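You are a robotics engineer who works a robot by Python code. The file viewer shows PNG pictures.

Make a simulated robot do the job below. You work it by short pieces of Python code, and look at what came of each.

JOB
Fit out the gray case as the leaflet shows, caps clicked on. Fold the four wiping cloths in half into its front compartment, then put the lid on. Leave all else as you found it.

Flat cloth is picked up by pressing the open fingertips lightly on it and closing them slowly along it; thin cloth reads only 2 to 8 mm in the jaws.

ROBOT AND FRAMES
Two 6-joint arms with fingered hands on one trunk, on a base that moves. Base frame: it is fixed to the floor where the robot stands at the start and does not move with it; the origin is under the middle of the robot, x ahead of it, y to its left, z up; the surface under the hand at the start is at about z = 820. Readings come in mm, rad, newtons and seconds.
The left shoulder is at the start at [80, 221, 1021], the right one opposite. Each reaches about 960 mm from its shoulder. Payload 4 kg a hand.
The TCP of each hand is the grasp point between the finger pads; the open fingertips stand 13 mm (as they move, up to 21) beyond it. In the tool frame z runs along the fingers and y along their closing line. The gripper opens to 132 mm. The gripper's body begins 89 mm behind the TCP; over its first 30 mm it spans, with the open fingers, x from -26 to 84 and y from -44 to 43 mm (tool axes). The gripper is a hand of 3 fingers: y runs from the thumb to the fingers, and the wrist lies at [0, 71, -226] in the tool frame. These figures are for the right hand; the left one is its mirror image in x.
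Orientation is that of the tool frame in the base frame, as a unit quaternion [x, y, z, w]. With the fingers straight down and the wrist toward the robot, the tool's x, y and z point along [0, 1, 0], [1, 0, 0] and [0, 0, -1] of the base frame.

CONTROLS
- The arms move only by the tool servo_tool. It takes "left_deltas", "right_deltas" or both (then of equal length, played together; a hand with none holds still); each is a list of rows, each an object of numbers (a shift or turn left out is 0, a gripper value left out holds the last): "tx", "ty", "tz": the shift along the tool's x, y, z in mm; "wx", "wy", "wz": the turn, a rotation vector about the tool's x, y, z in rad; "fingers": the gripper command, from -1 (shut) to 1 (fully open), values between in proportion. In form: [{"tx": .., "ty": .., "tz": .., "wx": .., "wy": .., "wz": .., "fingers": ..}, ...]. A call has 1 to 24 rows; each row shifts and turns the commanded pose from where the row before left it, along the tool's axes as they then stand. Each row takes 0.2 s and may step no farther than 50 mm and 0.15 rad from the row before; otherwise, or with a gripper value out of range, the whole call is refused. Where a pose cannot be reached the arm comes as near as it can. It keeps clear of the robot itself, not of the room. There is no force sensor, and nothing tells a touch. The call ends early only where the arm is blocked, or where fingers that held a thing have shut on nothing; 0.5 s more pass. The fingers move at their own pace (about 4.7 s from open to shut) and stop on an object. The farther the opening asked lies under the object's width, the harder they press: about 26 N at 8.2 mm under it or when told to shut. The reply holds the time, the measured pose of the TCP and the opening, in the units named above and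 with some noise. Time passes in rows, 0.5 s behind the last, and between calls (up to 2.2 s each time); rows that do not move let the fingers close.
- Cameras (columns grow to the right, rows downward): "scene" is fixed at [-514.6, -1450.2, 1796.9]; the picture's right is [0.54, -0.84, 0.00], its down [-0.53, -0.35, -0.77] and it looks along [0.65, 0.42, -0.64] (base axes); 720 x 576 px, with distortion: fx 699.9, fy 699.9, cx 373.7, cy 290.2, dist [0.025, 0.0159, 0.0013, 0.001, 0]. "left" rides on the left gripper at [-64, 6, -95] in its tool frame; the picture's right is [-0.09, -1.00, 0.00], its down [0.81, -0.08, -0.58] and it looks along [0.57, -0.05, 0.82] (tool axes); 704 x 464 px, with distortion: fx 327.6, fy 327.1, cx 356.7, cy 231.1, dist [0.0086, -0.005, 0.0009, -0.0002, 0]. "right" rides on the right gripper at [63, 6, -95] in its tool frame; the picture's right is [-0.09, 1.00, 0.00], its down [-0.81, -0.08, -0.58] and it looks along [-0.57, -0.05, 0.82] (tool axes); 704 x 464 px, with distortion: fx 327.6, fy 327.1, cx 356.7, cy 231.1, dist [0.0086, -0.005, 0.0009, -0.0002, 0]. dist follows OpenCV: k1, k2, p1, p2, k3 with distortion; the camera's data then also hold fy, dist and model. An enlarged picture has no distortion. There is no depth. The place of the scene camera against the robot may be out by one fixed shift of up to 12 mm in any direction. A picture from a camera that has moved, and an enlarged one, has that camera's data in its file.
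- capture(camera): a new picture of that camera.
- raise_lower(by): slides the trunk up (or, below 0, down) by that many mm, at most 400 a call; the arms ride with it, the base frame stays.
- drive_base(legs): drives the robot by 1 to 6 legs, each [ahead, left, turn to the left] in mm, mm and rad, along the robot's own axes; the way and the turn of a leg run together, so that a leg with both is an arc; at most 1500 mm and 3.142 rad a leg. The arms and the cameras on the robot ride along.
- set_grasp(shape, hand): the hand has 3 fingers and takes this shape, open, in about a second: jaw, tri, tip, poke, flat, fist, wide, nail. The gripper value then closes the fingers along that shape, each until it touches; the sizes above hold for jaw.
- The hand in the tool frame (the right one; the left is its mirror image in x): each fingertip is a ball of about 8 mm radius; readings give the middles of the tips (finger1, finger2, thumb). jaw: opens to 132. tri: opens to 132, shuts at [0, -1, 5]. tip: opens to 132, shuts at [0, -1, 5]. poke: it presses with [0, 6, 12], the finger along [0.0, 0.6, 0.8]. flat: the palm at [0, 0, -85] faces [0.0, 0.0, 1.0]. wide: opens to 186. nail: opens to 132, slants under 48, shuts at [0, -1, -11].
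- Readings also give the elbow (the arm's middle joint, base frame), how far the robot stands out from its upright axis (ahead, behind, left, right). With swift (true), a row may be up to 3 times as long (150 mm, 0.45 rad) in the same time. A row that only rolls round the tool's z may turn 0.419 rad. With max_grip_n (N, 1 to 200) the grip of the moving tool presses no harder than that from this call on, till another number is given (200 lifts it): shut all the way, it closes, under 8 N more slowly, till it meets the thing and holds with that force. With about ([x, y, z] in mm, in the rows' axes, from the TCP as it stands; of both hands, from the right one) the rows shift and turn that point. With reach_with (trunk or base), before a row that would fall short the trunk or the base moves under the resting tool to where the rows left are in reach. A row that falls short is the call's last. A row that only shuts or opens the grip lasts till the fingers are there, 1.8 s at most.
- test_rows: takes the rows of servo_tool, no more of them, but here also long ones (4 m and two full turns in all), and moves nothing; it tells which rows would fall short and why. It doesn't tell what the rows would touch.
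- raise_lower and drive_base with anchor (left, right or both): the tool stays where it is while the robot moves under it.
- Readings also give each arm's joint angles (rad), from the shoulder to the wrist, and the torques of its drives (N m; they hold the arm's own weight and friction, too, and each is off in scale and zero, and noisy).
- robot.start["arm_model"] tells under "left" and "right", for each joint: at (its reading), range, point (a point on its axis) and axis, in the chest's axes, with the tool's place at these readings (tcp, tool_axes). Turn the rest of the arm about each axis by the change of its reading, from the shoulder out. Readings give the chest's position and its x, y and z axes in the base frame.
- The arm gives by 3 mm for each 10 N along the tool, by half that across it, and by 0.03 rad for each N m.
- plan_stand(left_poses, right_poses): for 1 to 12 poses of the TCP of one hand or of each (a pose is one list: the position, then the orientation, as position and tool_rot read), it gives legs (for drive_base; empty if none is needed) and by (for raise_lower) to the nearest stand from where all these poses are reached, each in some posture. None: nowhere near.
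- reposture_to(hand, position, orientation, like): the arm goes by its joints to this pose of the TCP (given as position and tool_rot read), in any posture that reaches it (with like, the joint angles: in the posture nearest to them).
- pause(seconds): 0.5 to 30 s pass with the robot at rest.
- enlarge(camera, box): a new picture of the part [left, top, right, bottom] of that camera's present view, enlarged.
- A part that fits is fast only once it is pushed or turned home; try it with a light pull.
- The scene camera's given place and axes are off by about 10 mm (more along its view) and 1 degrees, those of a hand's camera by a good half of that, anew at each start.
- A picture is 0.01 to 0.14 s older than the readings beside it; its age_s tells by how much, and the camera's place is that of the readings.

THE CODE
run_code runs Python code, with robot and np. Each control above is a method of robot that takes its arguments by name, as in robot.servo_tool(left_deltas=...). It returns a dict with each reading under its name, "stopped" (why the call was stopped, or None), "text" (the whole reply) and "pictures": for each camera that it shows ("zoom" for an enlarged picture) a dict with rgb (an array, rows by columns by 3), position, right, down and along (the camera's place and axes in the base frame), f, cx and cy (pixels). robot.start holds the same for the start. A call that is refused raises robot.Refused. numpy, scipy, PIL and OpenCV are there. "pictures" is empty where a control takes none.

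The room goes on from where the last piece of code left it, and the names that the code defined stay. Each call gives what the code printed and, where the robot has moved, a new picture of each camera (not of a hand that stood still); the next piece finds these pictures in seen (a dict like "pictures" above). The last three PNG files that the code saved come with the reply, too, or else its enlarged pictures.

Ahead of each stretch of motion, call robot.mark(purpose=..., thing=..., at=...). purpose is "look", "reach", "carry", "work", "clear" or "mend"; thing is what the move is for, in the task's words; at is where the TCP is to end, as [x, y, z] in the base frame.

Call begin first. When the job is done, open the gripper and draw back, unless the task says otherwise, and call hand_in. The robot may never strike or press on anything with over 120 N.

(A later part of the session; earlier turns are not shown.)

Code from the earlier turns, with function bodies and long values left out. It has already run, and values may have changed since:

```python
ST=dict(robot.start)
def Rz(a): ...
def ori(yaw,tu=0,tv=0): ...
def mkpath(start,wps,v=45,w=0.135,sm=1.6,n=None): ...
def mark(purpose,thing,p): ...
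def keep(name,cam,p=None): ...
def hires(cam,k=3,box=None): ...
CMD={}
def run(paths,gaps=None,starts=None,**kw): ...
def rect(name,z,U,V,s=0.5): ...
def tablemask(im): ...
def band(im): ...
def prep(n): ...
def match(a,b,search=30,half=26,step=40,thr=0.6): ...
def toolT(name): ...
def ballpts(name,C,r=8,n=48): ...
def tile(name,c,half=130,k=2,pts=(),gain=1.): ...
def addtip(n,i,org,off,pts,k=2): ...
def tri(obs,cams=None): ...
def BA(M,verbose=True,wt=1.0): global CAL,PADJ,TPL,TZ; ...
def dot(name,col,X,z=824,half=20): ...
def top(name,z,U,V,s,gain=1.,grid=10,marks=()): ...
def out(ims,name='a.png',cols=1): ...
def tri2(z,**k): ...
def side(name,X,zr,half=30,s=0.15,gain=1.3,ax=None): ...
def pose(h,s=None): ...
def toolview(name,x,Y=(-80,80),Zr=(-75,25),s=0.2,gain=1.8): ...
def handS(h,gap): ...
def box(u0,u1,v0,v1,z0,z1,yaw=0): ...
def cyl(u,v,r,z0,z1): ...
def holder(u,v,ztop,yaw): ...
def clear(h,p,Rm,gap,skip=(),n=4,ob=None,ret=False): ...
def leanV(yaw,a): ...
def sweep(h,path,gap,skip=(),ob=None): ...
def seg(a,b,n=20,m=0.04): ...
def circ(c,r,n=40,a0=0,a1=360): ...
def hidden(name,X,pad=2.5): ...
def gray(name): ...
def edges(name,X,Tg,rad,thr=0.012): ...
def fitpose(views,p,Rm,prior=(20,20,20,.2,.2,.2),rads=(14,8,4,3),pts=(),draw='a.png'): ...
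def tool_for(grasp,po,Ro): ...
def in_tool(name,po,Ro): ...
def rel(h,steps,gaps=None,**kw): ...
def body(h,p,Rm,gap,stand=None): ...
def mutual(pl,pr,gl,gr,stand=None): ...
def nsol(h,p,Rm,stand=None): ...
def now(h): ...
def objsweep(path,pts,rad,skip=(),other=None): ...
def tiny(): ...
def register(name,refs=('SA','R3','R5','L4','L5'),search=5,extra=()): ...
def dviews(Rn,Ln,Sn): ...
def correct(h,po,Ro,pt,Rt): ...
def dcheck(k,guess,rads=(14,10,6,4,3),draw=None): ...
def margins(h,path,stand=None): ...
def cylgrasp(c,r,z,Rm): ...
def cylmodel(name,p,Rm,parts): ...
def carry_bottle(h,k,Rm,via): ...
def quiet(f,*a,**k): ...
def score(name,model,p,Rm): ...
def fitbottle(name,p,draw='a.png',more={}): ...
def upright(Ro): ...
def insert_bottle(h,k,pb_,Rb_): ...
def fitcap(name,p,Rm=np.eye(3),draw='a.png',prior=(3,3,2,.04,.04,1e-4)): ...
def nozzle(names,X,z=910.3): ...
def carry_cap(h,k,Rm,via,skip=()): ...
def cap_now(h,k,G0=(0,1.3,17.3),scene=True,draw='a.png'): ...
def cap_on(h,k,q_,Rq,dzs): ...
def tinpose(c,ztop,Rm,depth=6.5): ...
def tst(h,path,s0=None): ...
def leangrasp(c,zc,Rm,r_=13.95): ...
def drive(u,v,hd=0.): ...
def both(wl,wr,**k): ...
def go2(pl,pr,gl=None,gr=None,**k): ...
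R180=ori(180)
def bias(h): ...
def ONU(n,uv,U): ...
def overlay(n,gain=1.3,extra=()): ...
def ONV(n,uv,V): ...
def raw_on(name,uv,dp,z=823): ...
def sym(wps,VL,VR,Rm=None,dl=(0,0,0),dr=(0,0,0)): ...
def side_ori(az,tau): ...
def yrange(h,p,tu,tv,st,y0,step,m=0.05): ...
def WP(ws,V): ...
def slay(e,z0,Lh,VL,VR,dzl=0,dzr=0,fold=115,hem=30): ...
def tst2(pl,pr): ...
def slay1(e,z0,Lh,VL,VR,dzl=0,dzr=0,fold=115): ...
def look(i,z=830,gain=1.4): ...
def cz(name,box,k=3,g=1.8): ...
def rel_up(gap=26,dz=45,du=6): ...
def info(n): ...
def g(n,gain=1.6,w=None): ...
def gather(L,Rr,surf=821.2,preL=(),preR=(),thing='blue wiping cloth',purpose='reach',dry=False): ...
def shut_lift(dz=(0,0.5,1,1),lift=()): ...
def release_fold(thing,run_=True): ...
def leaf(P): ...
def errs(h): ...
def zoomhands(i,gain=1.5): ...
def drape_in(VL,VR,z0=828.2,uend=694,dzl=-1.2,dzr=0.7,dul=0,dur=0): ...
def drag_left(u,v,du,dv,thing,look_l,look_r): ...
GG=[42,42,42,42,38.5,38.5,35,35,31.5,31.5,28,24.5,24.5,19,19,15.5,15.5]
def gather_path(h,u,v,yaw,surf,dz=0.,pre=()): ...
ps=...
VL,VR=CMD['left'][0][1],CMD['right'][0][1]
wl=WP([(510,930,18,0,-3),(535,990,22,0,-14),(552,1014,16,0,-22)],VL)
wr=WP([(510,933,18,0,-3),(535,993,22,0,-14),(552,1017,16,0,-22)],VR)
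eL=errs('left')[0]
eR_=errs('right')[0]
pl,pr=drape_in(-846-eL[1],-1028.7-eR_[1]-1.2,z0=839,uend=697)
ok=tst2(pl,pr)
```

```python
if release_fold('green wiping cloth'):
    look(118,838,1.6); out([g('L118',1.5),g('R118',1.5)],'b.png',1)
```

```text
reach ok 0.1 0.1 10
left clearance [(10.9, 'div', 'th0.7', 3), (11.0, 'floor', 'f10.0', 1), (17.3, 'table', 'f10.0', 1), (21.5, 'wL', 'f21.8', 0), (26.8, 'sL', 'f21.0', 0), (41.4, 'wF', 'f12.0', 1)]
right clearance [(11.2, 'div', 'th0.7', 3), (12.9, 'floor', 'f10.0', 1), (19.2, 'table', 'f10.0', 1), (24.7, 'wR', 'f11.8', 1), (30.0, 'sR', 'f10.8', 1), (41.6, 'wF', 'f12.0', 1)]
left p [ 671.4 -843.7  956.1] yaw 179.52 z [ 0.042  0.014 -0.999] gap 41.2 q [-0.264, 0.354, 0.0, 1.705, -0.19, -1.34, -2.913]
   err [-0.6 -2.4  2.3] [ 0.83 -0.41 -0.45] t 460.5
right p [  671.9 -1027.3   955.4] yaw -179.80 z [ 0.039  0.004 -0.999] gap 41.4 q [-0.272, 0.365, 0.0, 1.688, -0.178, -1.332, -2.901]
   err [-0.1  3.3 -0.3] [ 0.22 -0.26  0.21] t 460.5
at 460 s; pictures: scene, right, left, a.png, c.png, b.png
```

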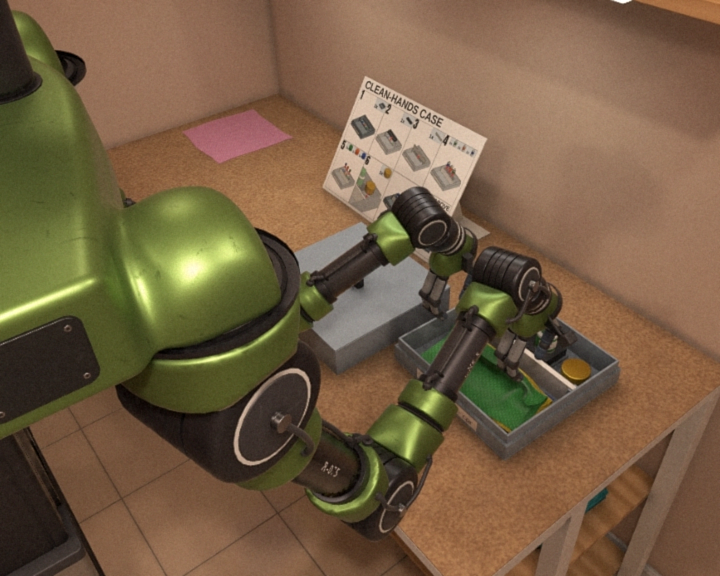

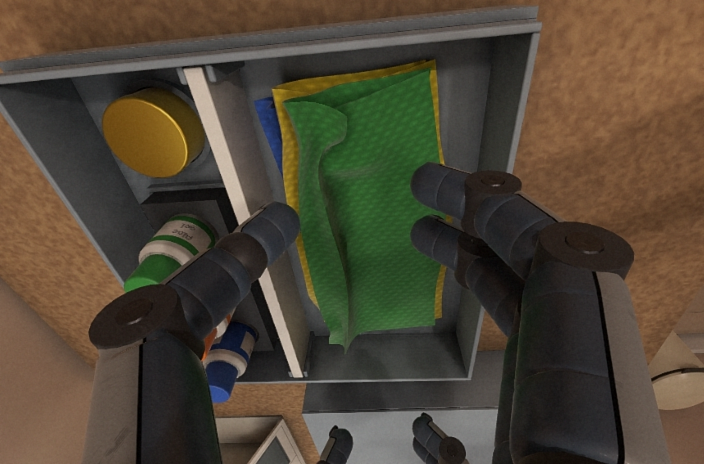

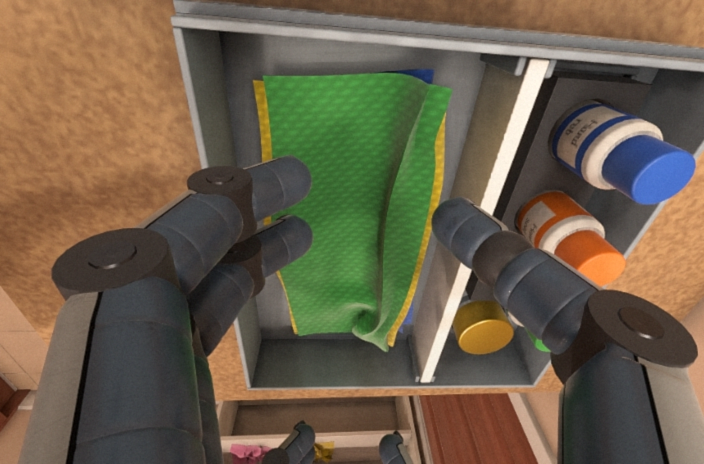

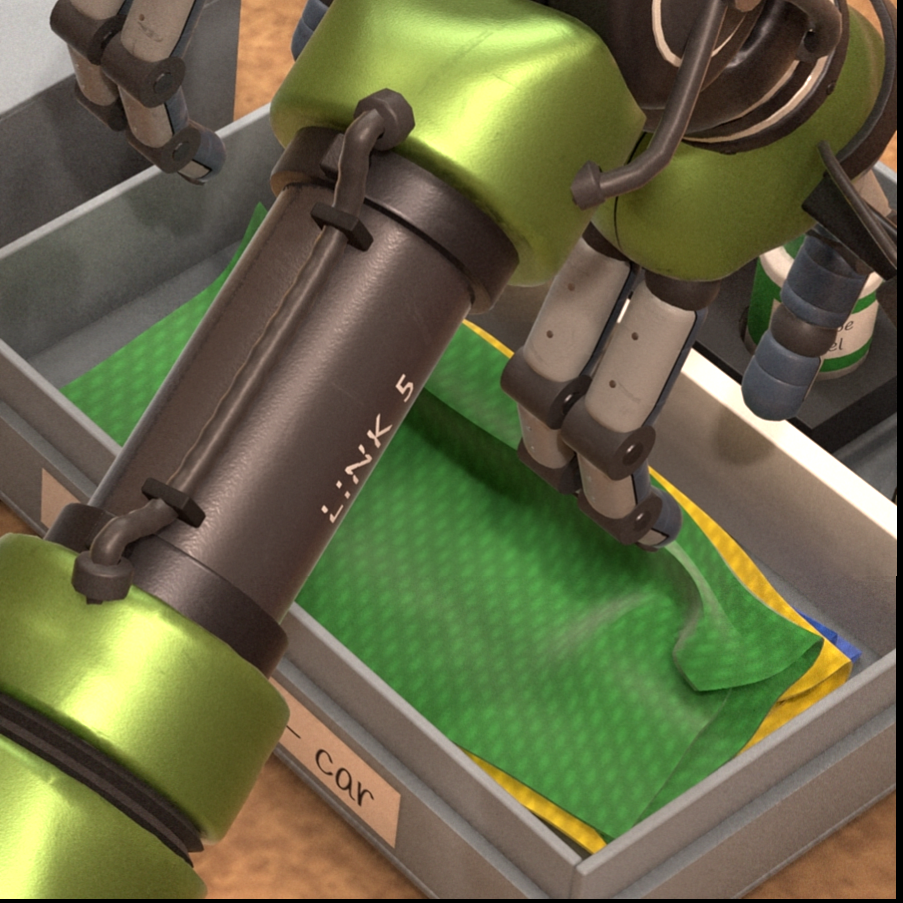

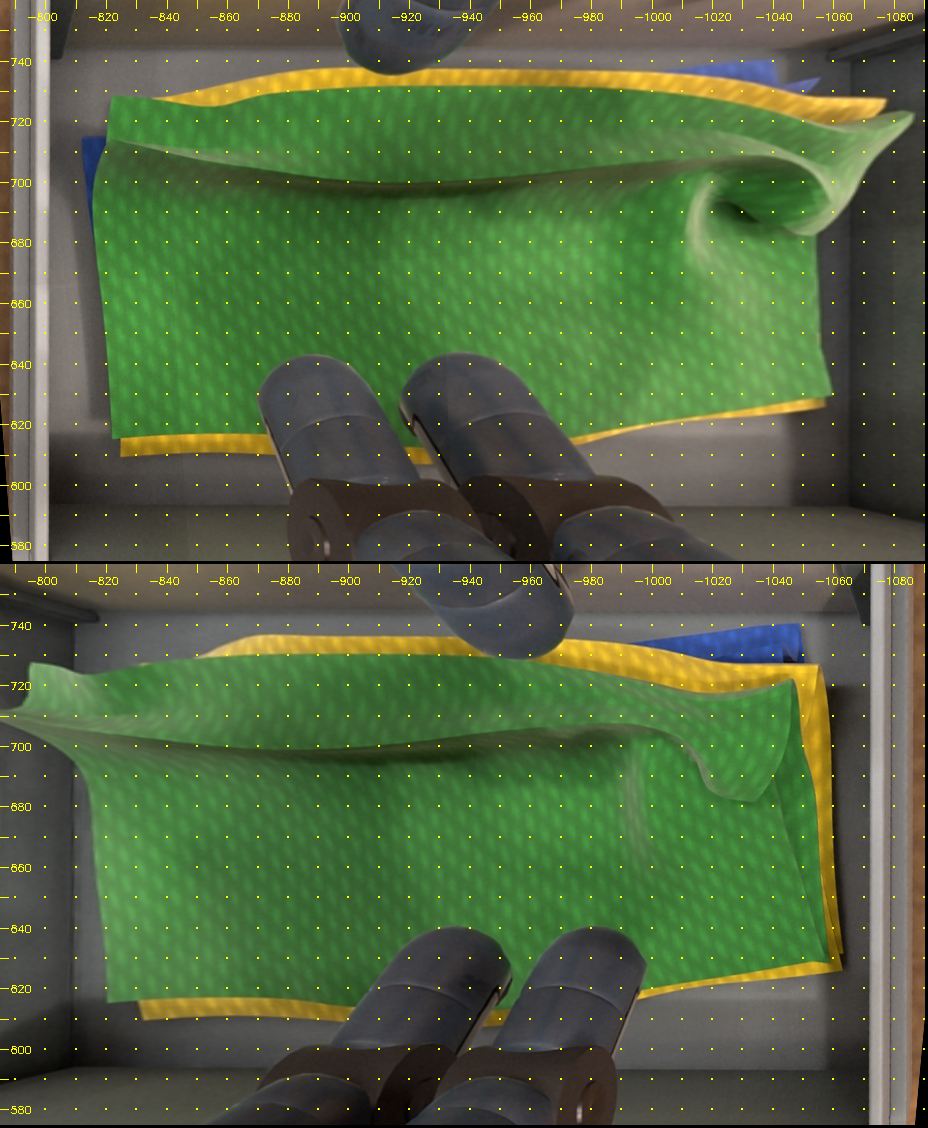

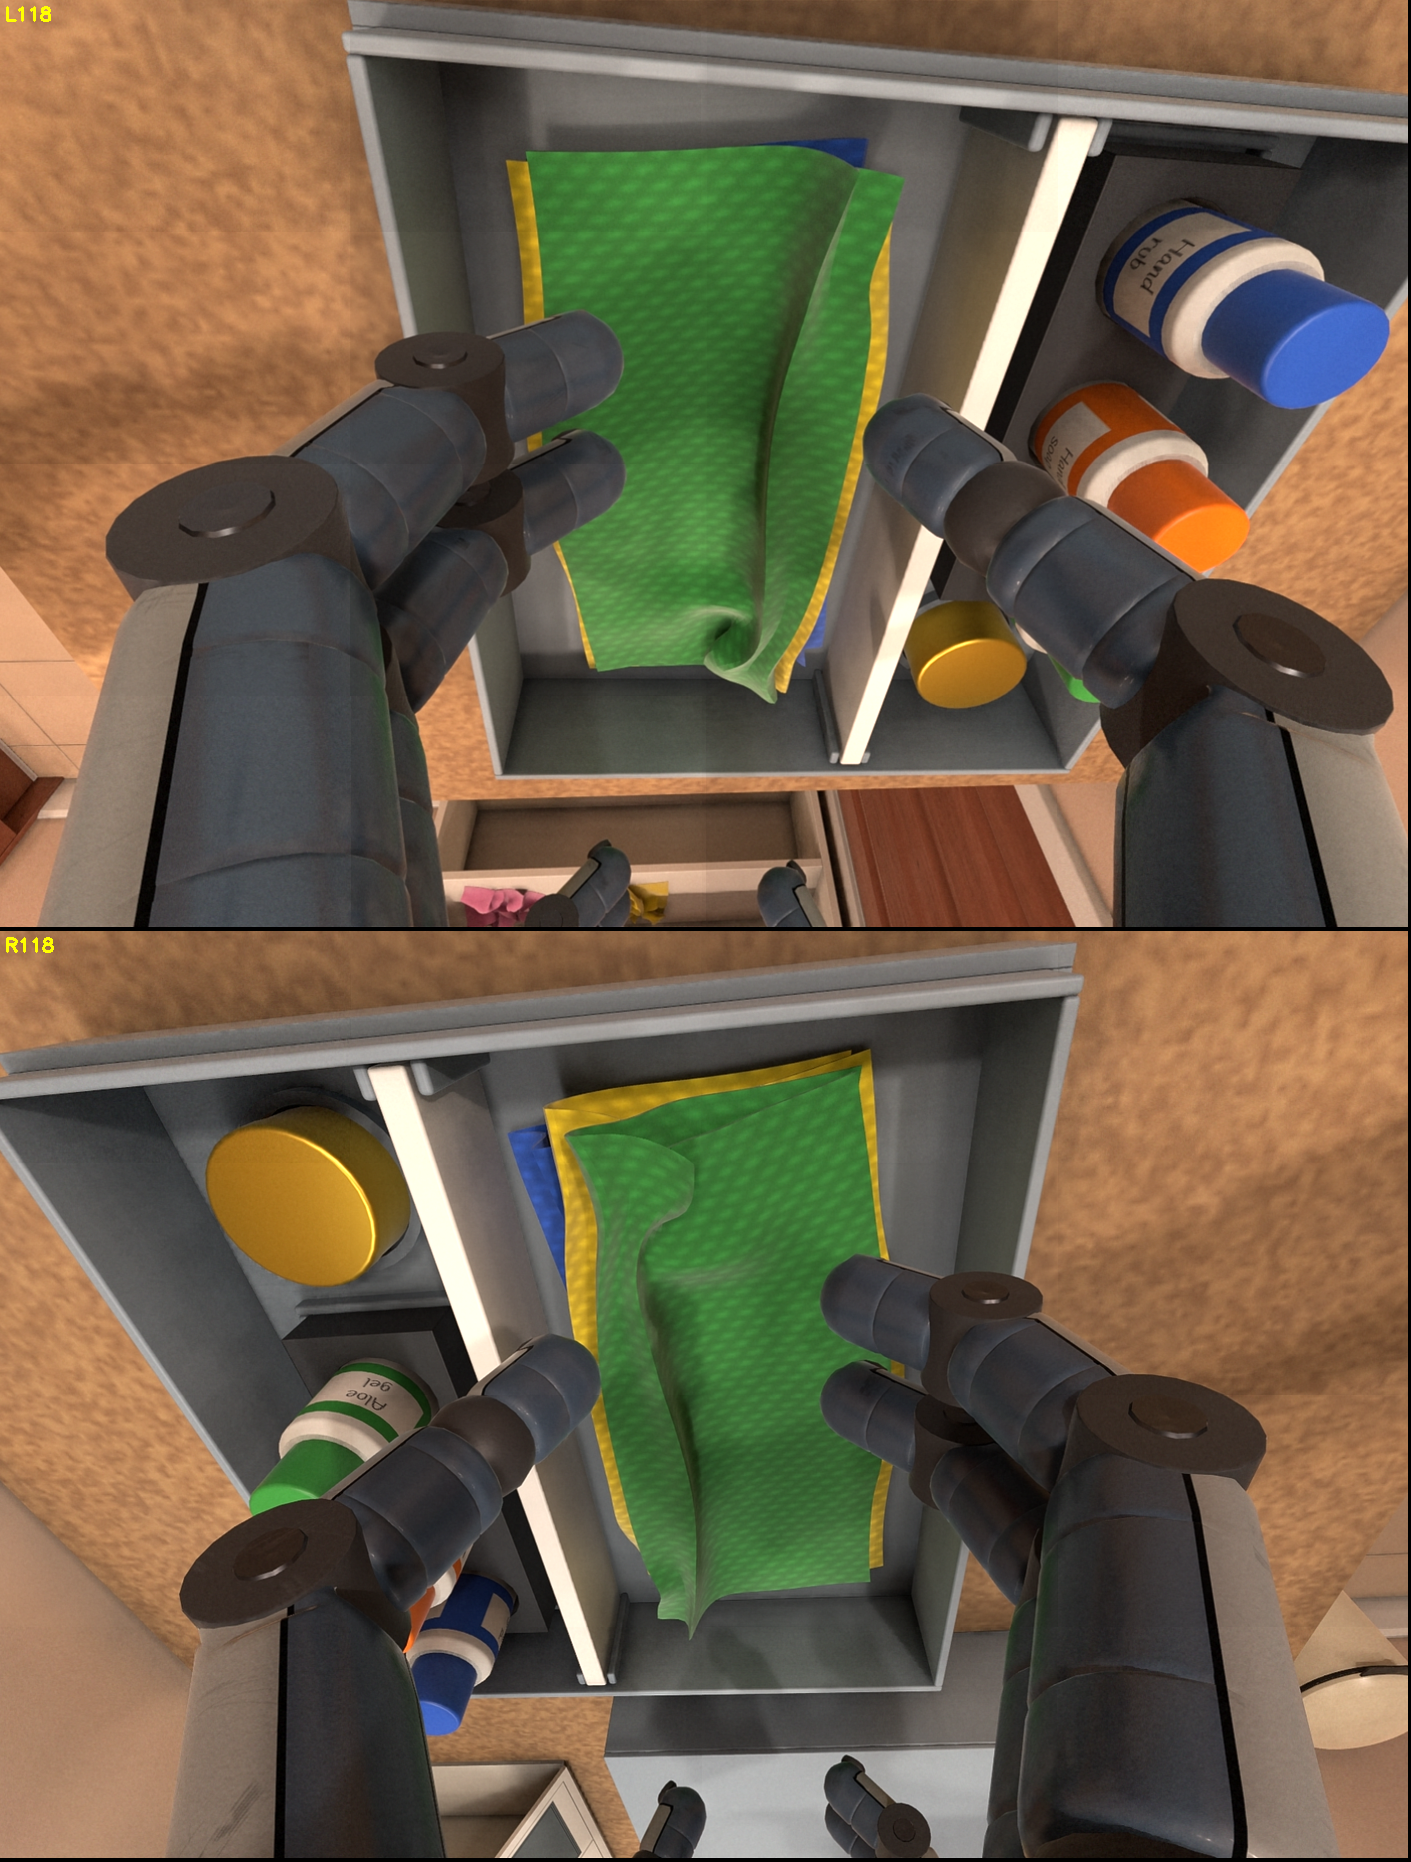

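```python
print('left crest',tri([('L118',(858,168)),('R118',(691,706))])[0].round(1))
print('left back corner',tri([('L118',(903,177)),('R118',(660,686))])[0].round(1))
print('right back corner',tri([('L118',(773,702)),('R118',(568,204))])[0].round(1))
print('left front',tri([('L118',(527,152)),('R118',(869,650))])[0].round(1))
print('right front',tri([('L118',(598,669)),('R118',(862,136))])[0].round(1))
for U0 in (45,90):
  st=(U0,10,1391.3,0.0)
  for nm,h,p,y in [('Lp start','left',(779,128,832),180),('Lp start','left',(779,128,897),176+8),('Lp end','left',(700,-55,832),180),('Lp end','left',(740,-55,832),180),('Lp end','left',(779,-55,832),180),('Rp','right',(700,-58,832),180),('Lp g','left',(700,125,832),180),('Lp look','left',(700,125,897),180)]:
    print(U0,nm,p,margins(h,[(np.array(p,float),ori(y))],st))
```

```text
left crest [ 705.9 -815.4  864.3]
left back corner [ 721.8 -818.6  854.7]
right back corner [  714.6 -1051.6   861.5]
left front [ 615.9 -821.9  839.1]
right front [  629.1 -1058.1   838. ]
45 Lp start (779, 128, 832) 0.1
45 Lp start (779, 128, 897) 0.15
45 Lp end (700, -55, 832) 0.5
45 Lp end (740, -55, 832) 0.53
45 Lp end (779, -55, 832) -9
45 Rp (700, -58, 832) 0.21
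45 Lp g (700, 125, 832) 0.11
45 Lp look (700, 125, 897) 0.07
90 Lp start (779, 128, 832) 0.09
90 Lp start (779, 128, 897) 0.15
90 Lp end (700, -55, 832) 0.51
90 Lp end (740, -55, 832) 0.5
90 Lp end (779, -55, 832) 0.52
90 Rp (700, -58, 832) 0.22
90 Lp g (700, 125, 832) 0.12
90 Lp look (700, 125, 897) 0.09
at 460 s; pictures: none, as the robot has not moved
```

```python
mark('reach','pink wiping cloth',[779,130,832])
drive(52,10,0.0)
wl=[(np.array([760,126,915.]),ori(182),26),(np.array([779,130,895.]),ori(183),16)]
wr=[(np.array([650,-205,935.]),ori(164),26),(np.array([645,-235,930.]),ori(160),16)]
pl,pr=both(wl,wr); ok=tst2(pl,pr); sweep('left',pl,42); sweep('right',pr,42)
if ok:
    go2(pl,pr,None)
    keep('L119','left',hires('left',2))
    out([top('L119',822,(640,920),(70,350),0.4,1.2,10)],'c.png',1)
```

```text
stand [  53.731    9.403 1391.3      0.008]
reach ok 0.1 0.11 9
left clearance [(61.0, 'table', 'f10.0', 8), (160.4, 'wall', 'cam', 8), (291.3, 'leaflet', 'palm', 8), (548.8, 'lid', 'f10.0', 0), (653.4, 'handle', 'palm', 0), (884.5, 'wL', 'palm', 0)]
right clearance [(96.0, 'table', 'f10.0', 8), (154.5, 'leaflet', 'th0.0', 3), (190.6, 'lid', 'cam', 8), (268.0, 'handle', 'cam', 8), (404.7, 'wall', 'wrist', 0), (497.6, 'wL', 'cam', 8)]
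left p [779.5 128.4 898.1] yaw -177.41 z [ 0.003  0.012 -1.   ] gap 41.3 q [-0.195, 0.599, 0.0, 1.147, -0.18, -1.063, -2.885]
   err [ 0.5 -1.6  3.1] [ 0.7  -0.19 -0.41] t 468.1
right p [ 645.6 -231.   929.3] yaw 159.99 z [ 0.007  0.007 -1.   ] gap 41.4 q [0.007, 0.227, 0.0, 1.817, -0.222, -1.372, -2.819]
   err [ 0.6  4.  -0.7] [ 0.4  -0.41 -0.01] t 468.1
at 468 s; pictures: scene, right, left, c.png
```

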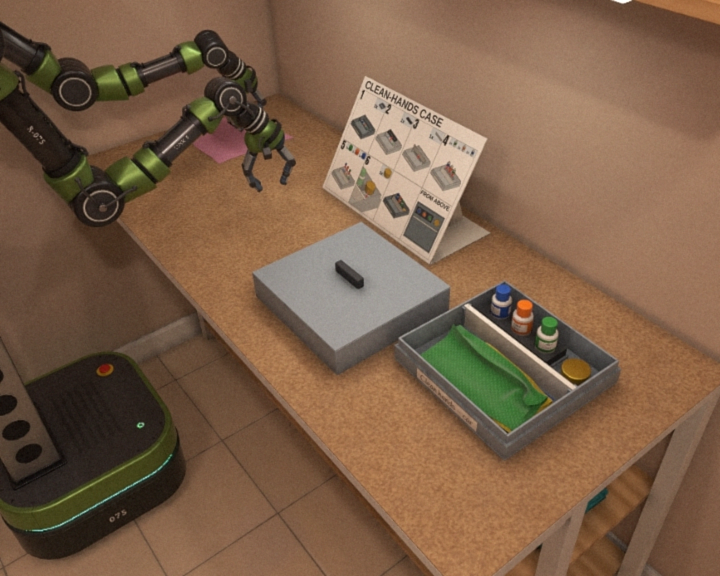

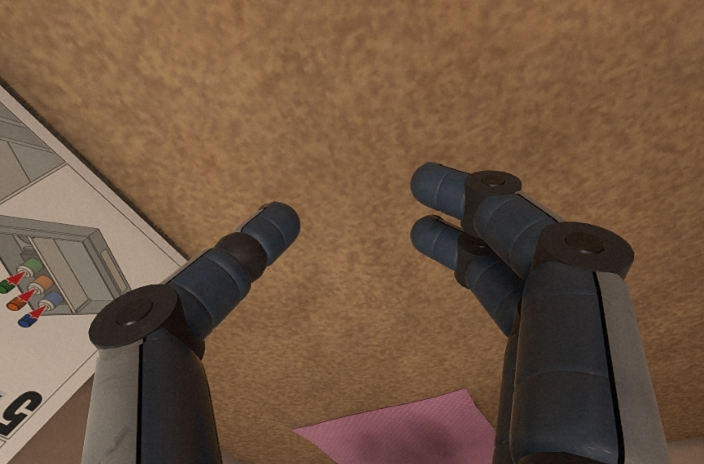

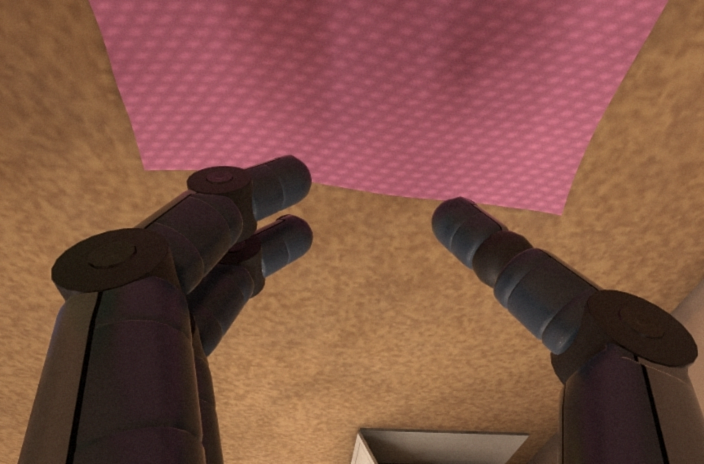

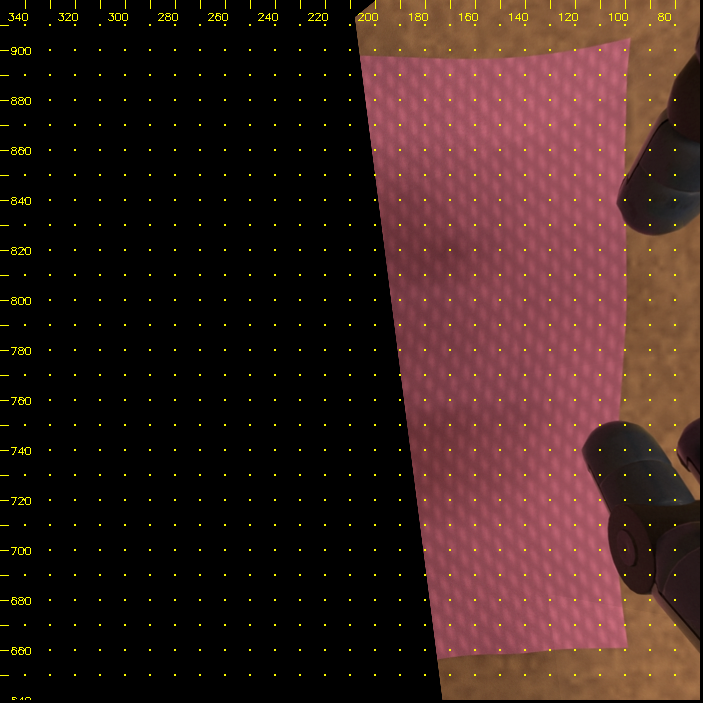

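```python
def drag_left(u,v,du,dv,thing,look_l,look_r,yaw=180):
    ep,eR=errs('left'); Rm=eR.T@Rz(np.radians(yaw-180))@ori(180,-0.6); p=np.array([u,v,821.2+11.3])-ep
    pl=mkpath(CMD['left'],[(p+[0,0,16],Rm,22)],sm=1.0)+[(p+[0,0,d],Rm) for d in (8,3,0,0)]
    e=p+[du,dv,0]; pl+=mkpath(pl[-1],[(e,Rm,17)],sm=2.5); pl+=[pl[-1]]
    ok,t=tst('left',pl[:24]); print(ok,t,margins('left',pl),len(pl)); sweep('left',pl,42)
    print('dist to right',min(np.linalg.norm((a[0]-CMD['right'][0])[:2]) for a in pl))
    if not ok or margins('left',pl)<0.04: return None,None
    mark('work',thing,e); run({'left':pl},None,{'left':CMD['left']})
    wl=[(e+[0,0,30],Rm,12),(np.array(look_l,float),R180,30)]
    pl=mkpath(CMD['left'],wl); pr=mkpath(CMD['right'],[(CMD['right'][0],CMD['right'][1],1),(np.array(look_r,float),R180,30)],n=len(pl)-3); pr=[CMD['right']]*3+pr
    print('min gap',min(np.linalg.norm((a[0]-b[0])[:2]) for a,b in zip(pl,pr)))
    return pl,pr
pl,pr=drag_left(780,129,-45,-200,'pink wiping cloth',(735,116,893),(735,-73,898),yaw=181)
if pl:
  ok=tst2(pl,pr); sweep('right',pr,42)
  if ok:
    mark('reach','pink wiping cloth',[735,114,831]); go2(pl,pr,None)
    keep('L120','left',hires('left',2)); keep('R120','right',hires('right',2))
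    out([top(n,822,(595,875),(-120,160),0.4,1.2,10) for n in ('L120','R120')],'c.png',2)
```

```text
True every row is in reach 0.11 24
left clearance [(-5.0, 'table', 'th0.0', 6), (114.0, 'leaflet', 'th0.8', 22), (158.3, 'wall', 'cam', 3), (342.2, 'lid', 'palm', 22), (457.5, 'handle', 'wrist', 22), (682.4, 'sL', 'palm', 22)]
dist to right 188.29114184683678
left p [736.2 -68.9 835. ] yaw -178.88 z [-0.006  0.002 -1.   ] gap 43.0 q [-0.524, 0.735, 0.0, 0.723, -0.436, -0.883, -2.431]
   err [1.7 0.4 5.5] [ 0.81 -0.44 -0.28] t 473.1
min gap 187.18587293826593
reach ok 0.09 0.13 11
right clearance [(64.0, 'table', 'f10.0', 10), (111.9, 'leaflet', 'th0.0', 7), (190.6, 'lid', 'cam', 0), (268.0, 'handle', 'cam', 0), (395.0, 'wall', 'wrist', 10), (497.6, 'wL', 'cam', 0)]
left p [734.8 114.7 895.7] yaw 179.63 z [ 0.002  0.013 -1.   ] gap 42.2 q [-0.23, 0.469, 0.0, 1.353, -0.164, -1.138, -2.916]
   err [-0.2 -1.3  2.7] [ 0.76 -0.12 -0.37] t 475.9
right p [735.2 -68.4 898.7] yaw -179.86 z [ 0.004  0.002 -1.   ] gap 41.5 q [-0.25, 0.478, 0.0, 1.349, -0.18, -1.143, -2.868]
   err [0.2 4.6 0.7] [ 0.12 -0.23  0.14] t 475.9
at 476 s; pictures: scene, right, left, c.png
```

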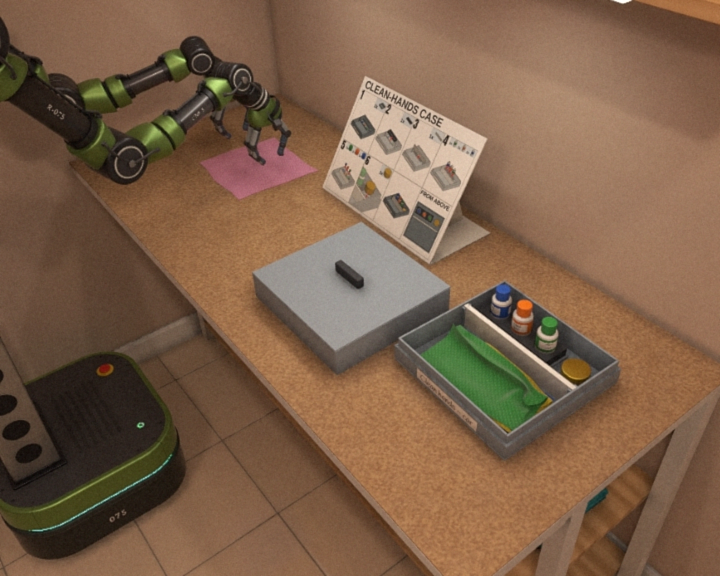

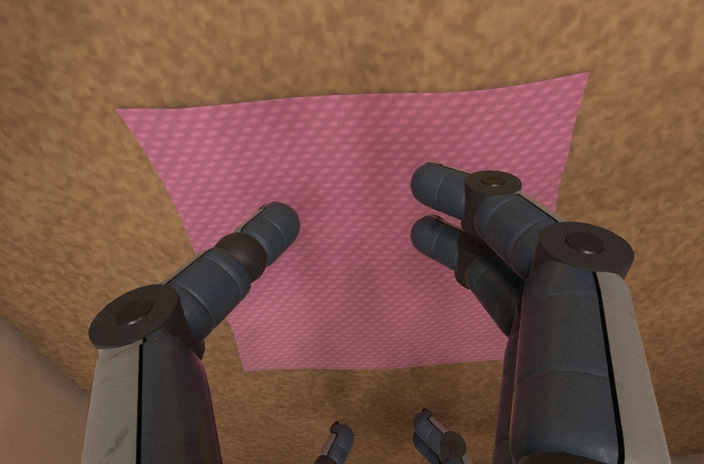

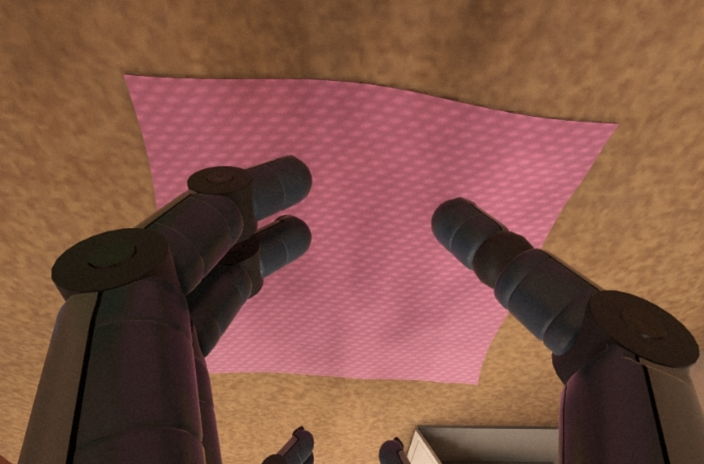

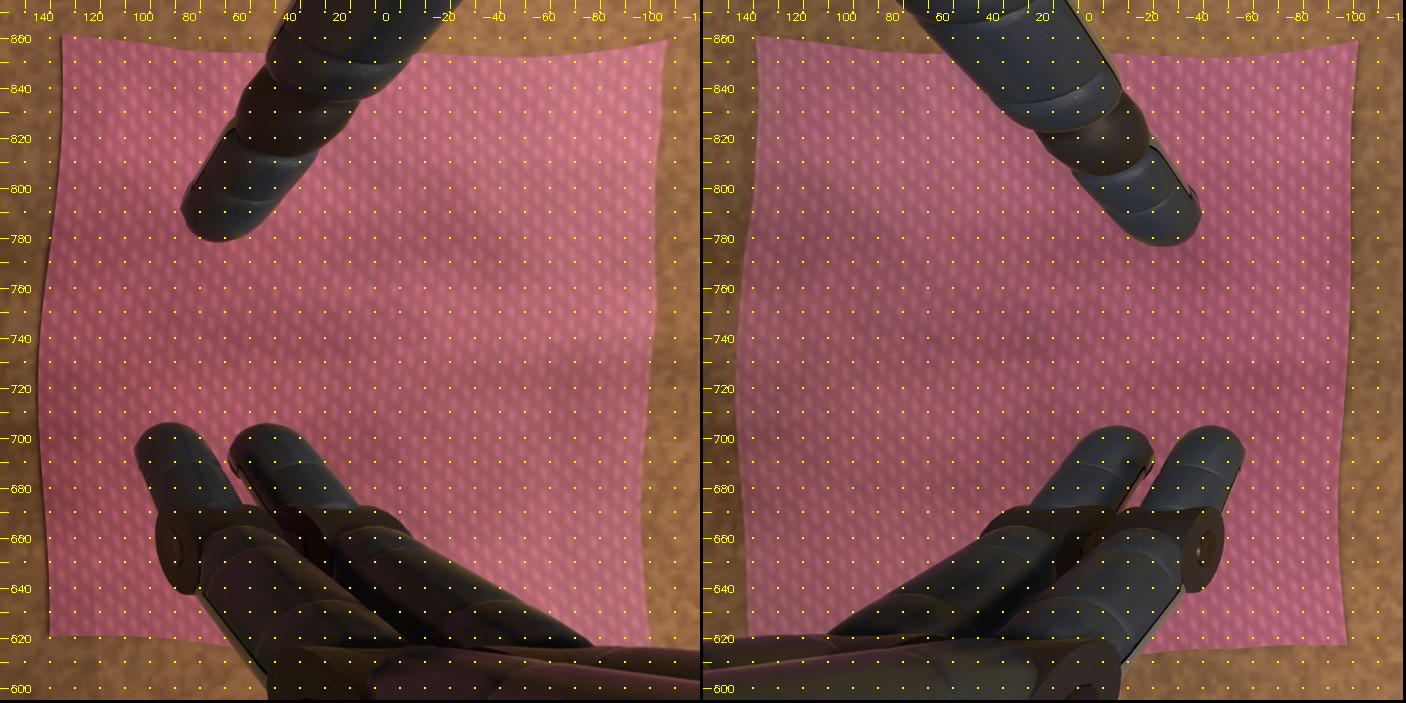

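```python
def gather_path(h,u,v,yaw,surf,dz=0.,pre=()):
    ep,eR=errs(h); tl={'left':-0.8,'right':-0.65}[h]
    Rm=eR.T@Rz(np.radians(yaw-180))@ori(180,tl); p=np.array([u,v,surf+10+dz])-ep
    return list(pre)+[(p+[0,0,22],Rm,22)],[(p+[0,0,d],Rm) for d in (14,8,3.5)+(0,)*(len(GG)-3)]
if gather((739.2,115,179.5),(735.3,-69.5,179.5),thing='pink wiping cloth'):
    zoomhands(121,1.3)
    out([top(n,822,(595,875),(-120,160),0.4,1.2,10) for n in ('L121','R121')],'c.png',2)
    keep('S121','scene',hires('scene',6,(200,110,320,206))); out([g('S121',1.3)],'a.png')
```

```text
reach ok 0.09 0.13 21
left clearance [(-5.9, 'table', 'th0.0', 7), (172.4, 'wall', 'cam', 3), (280.7, 'leaflet', 'palm', 7), (525.6, 'lid', 'palm', 7), (639.3, 'handle', 'wrist', 7), (866.7, 'sL', 'palm', 7)]
right clearance [(-4.0, 'table', 'th0.0', 7), (108.1, 'leaflet', 'th1.0', 7), (289.2, 'lid', 'cam', 7), (394.9, 'wall', 'wrist', 1), (411.9, 'handle', 'cam', 7), (629.8, 'sL', 'cam', 7)]
left p [740.  116.  833.9] yaw 179.06 z [-0.009  0.004 -1.   ] gap 13.7 q [-0.22, 0.489, 0.0, 1.143, -0.155, -0.956, -2.902]
   err [ 0.6 -0.2  5.3] [ 0.99 -0.39 -0.81] t 483.0
right p [735.4 -69.1 834.3] yaw 179.31 z [-0.009  0.001 -1.   ] gap 13.0 q [-0.248, 0.485, 0.0, 1.15, -0.204, -0.972, -2.815]
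   err [0.3 5.  3.8] [ 0.19 -0.37 -0.05] t 483.0
at 483 s; pictures: scene, right, left, b.png, c.png, a.png
```

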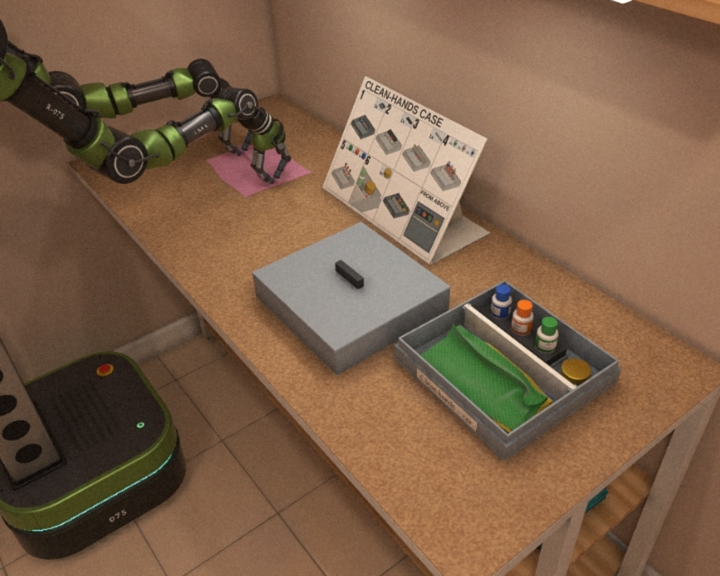

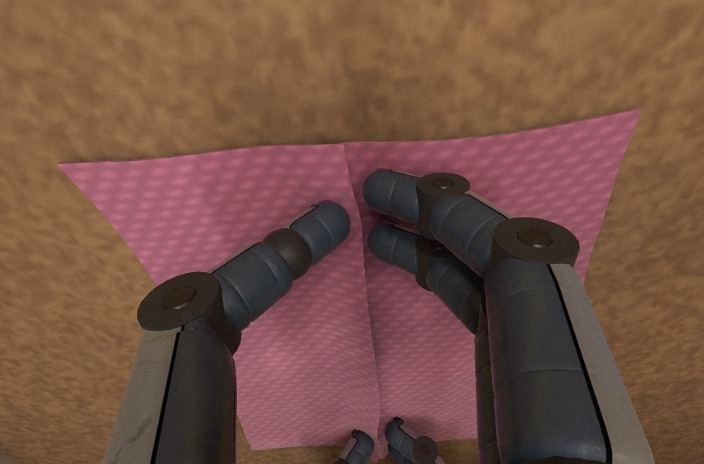

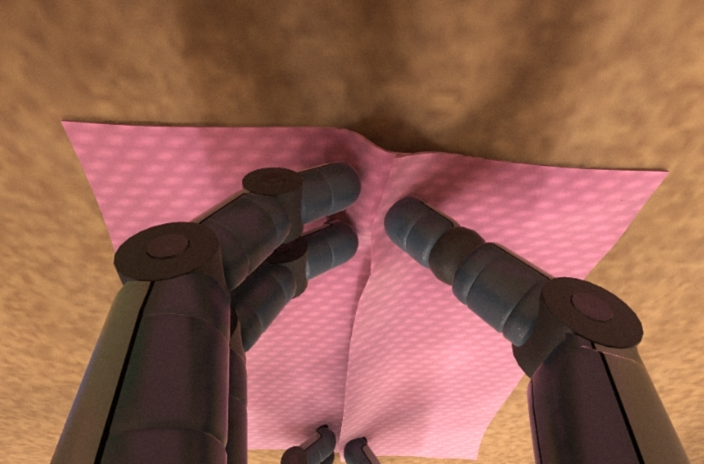

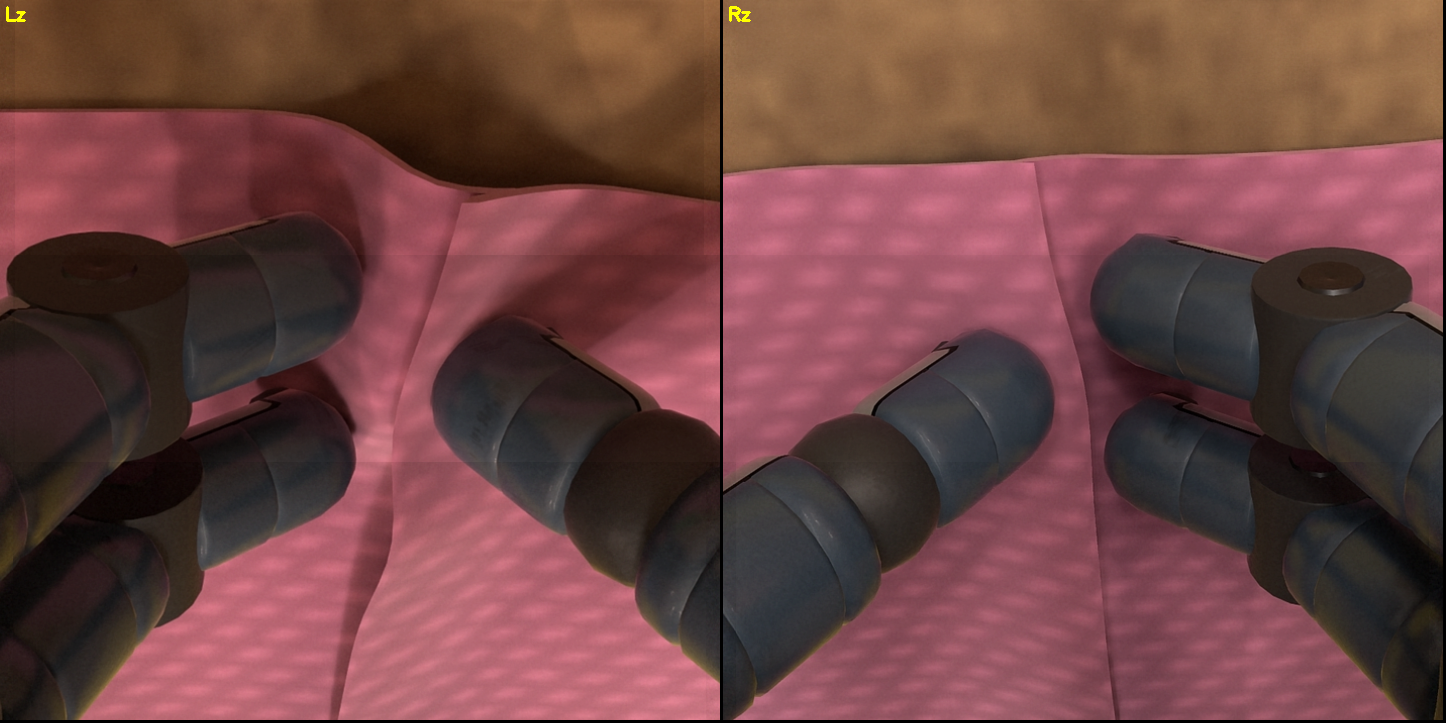

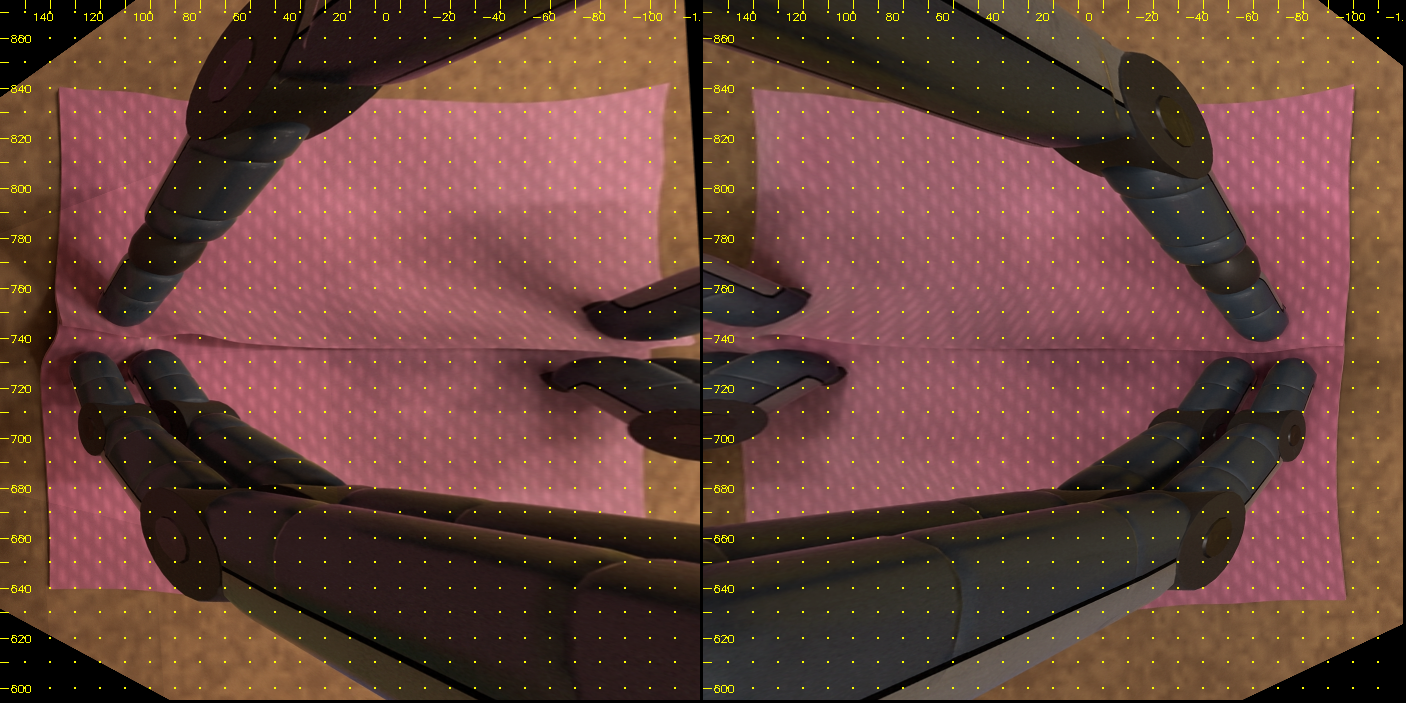

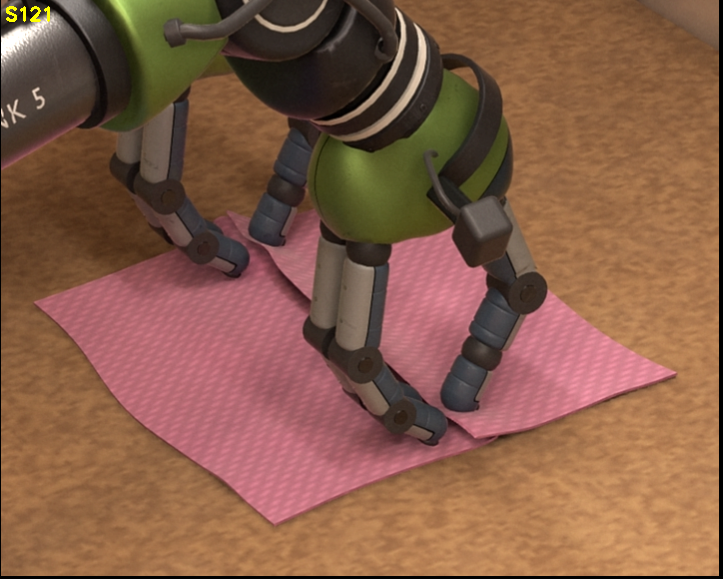

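```python
shut_lift(dz=(0,0,0.3,0.6))
zoomhands(122,1.3)
keep('S122','scene',hires('scene',6,(200,110,320,206))); out([g('S122',1.3)],'a.png')
```

```text
left p [740.7 115.4 833.2] yaw 179.06 z [-0.006  0.002 -1.   ] gap 9.8 q [-0.22, 0.487, 0.0, 1.145, -0.154, -0.955, -2.902]
   err [ 1.2 -0.9  4. ] [ 0.86 -0.57 -0.81] t 484.6
right p [736.8 -68.7 833.6] yaw 179.47 z [-0.005  0.006 -1.   ] gap 6.6 q [-0.248, 0.483, 0.0, 1.152, -0.202, -0.967, -2.815]
   err [1.7 5.4 2.5] [ 0.47 -0.57  0.11] t 484.6
at 485 s; pictures: scene, right, left, b.png, a.png
```

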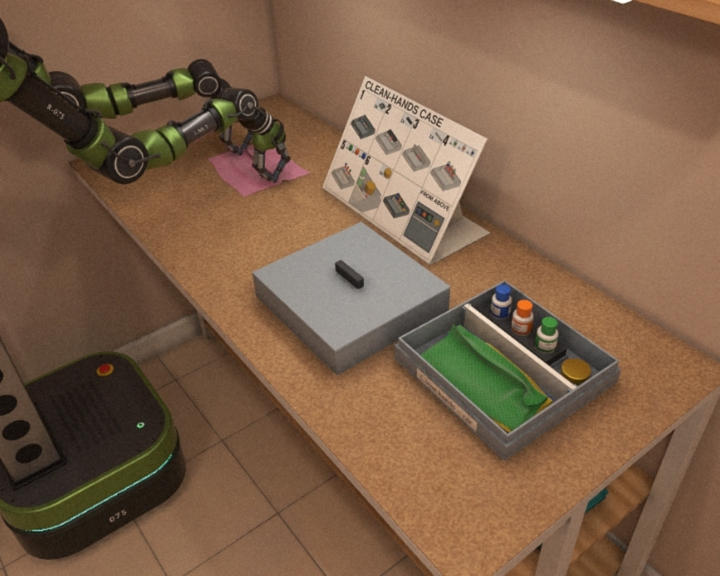

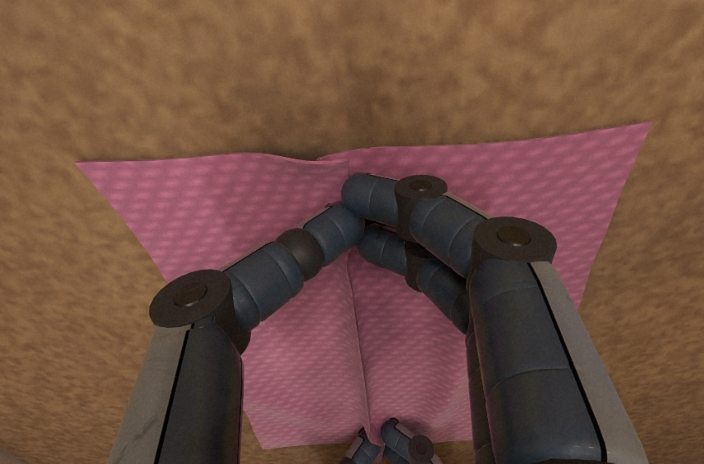

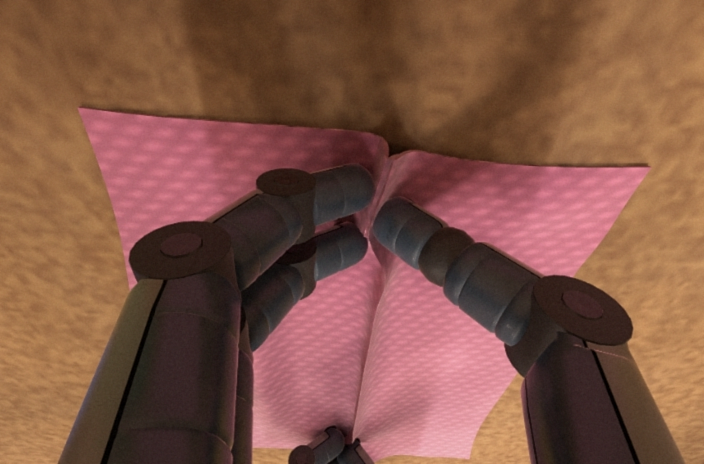

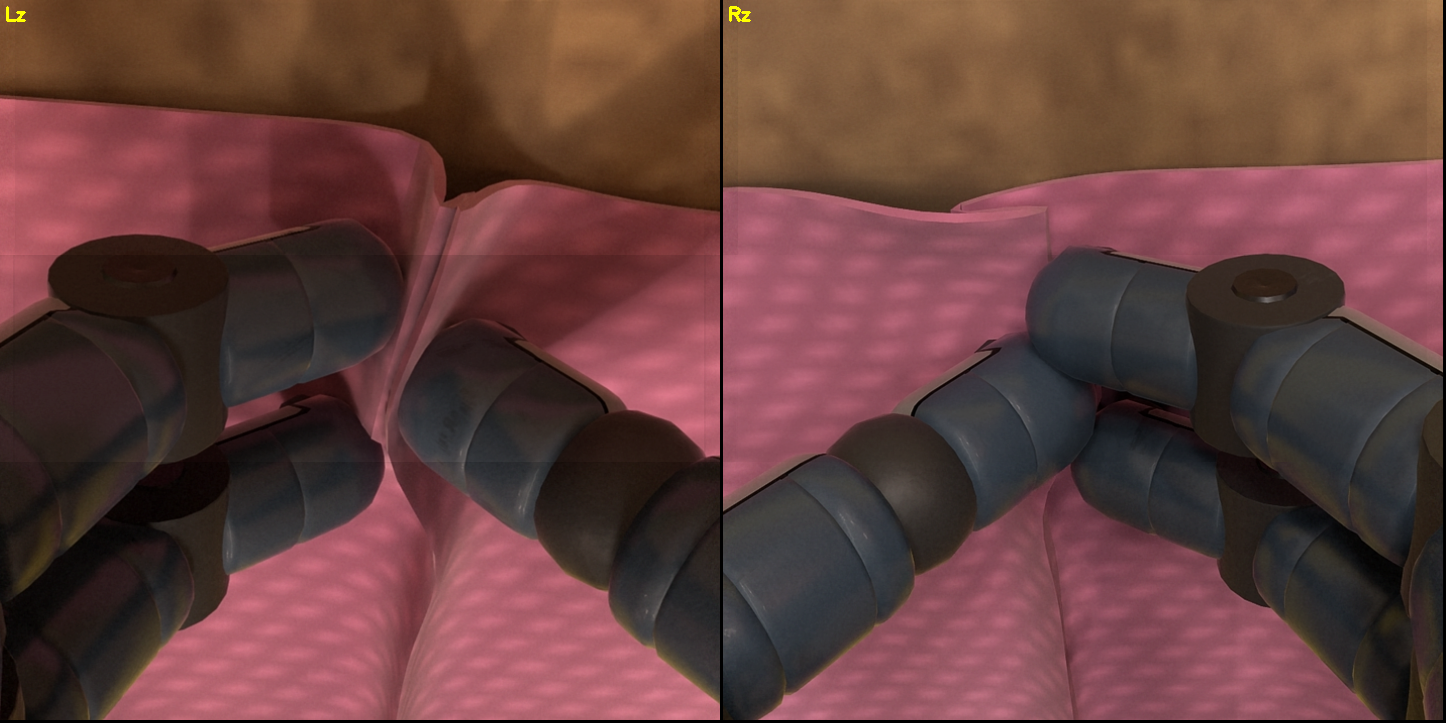

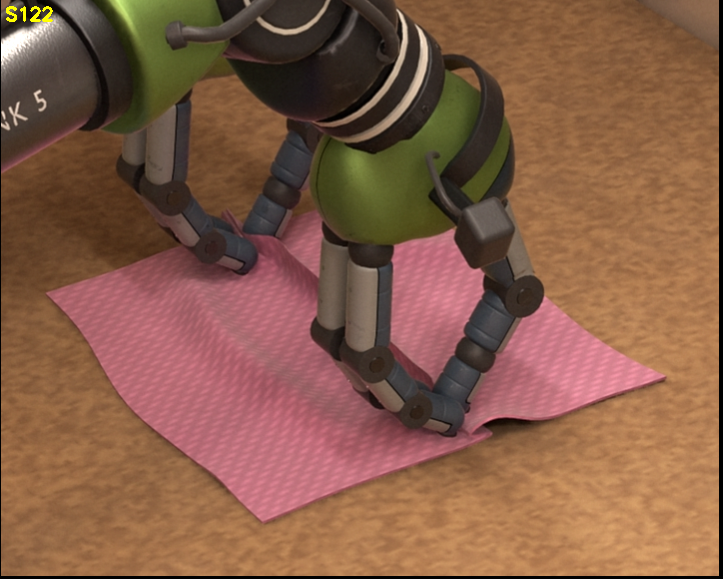

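```python
pl=[(CMD['left'][0]+[0,0,d],CMD['left'][1]) for d in (3,7,12,18,25,32,38,40,40)]
pr=[(CMD['right'][0]+[0,0,d],CMD['right'][1]) for d in (3,7,12,18,25,30,33,34,34)]
mark('mend','pink wiping cloth',pr[-1][0])
run({'left':pl,'right':pr},{'left':[0]*9,'right':[0,0,8,14,20,26,32,38,42]},{'left':CMD['left'],'right':CMD['right']},max_grip_n=15)
zoomhands(123,1.3)
out([top(n,822,(615,855),(-120,160),0.4,1.2,10) for n in ('L123','R123')],'c.png',2)
keep('S123','scene',hires('scene',6,(200,110,320,206))); out([g('S123',1.3)],'a.png')
```

```text
left p [740.  115.6 871.4] yaw 179.06 z [-0.01   0.003 -1.   ] gap 7.8 q [-0.22, 0.485, 0.0, 1.262, -0.145, -1.072, -2.922]
   err [ 0.5 -0.7  2.2] [ 0.9  -0.32 -0.81] t 486.9
right p [735.7 -69.3 865.4] yaw 179.31 z [-0.01   0.003 -1.   ] gap 41.2 q [-0.248, 0.48, 0.0, 1.251, -0.192, -1.066, -2.838]
   err [0.6 4.8 0.3] [ 0.26 -0.28 -0.05] t 486.9
at 487 s; pictures: scene, right, left, b.png, c.png, a.png
```

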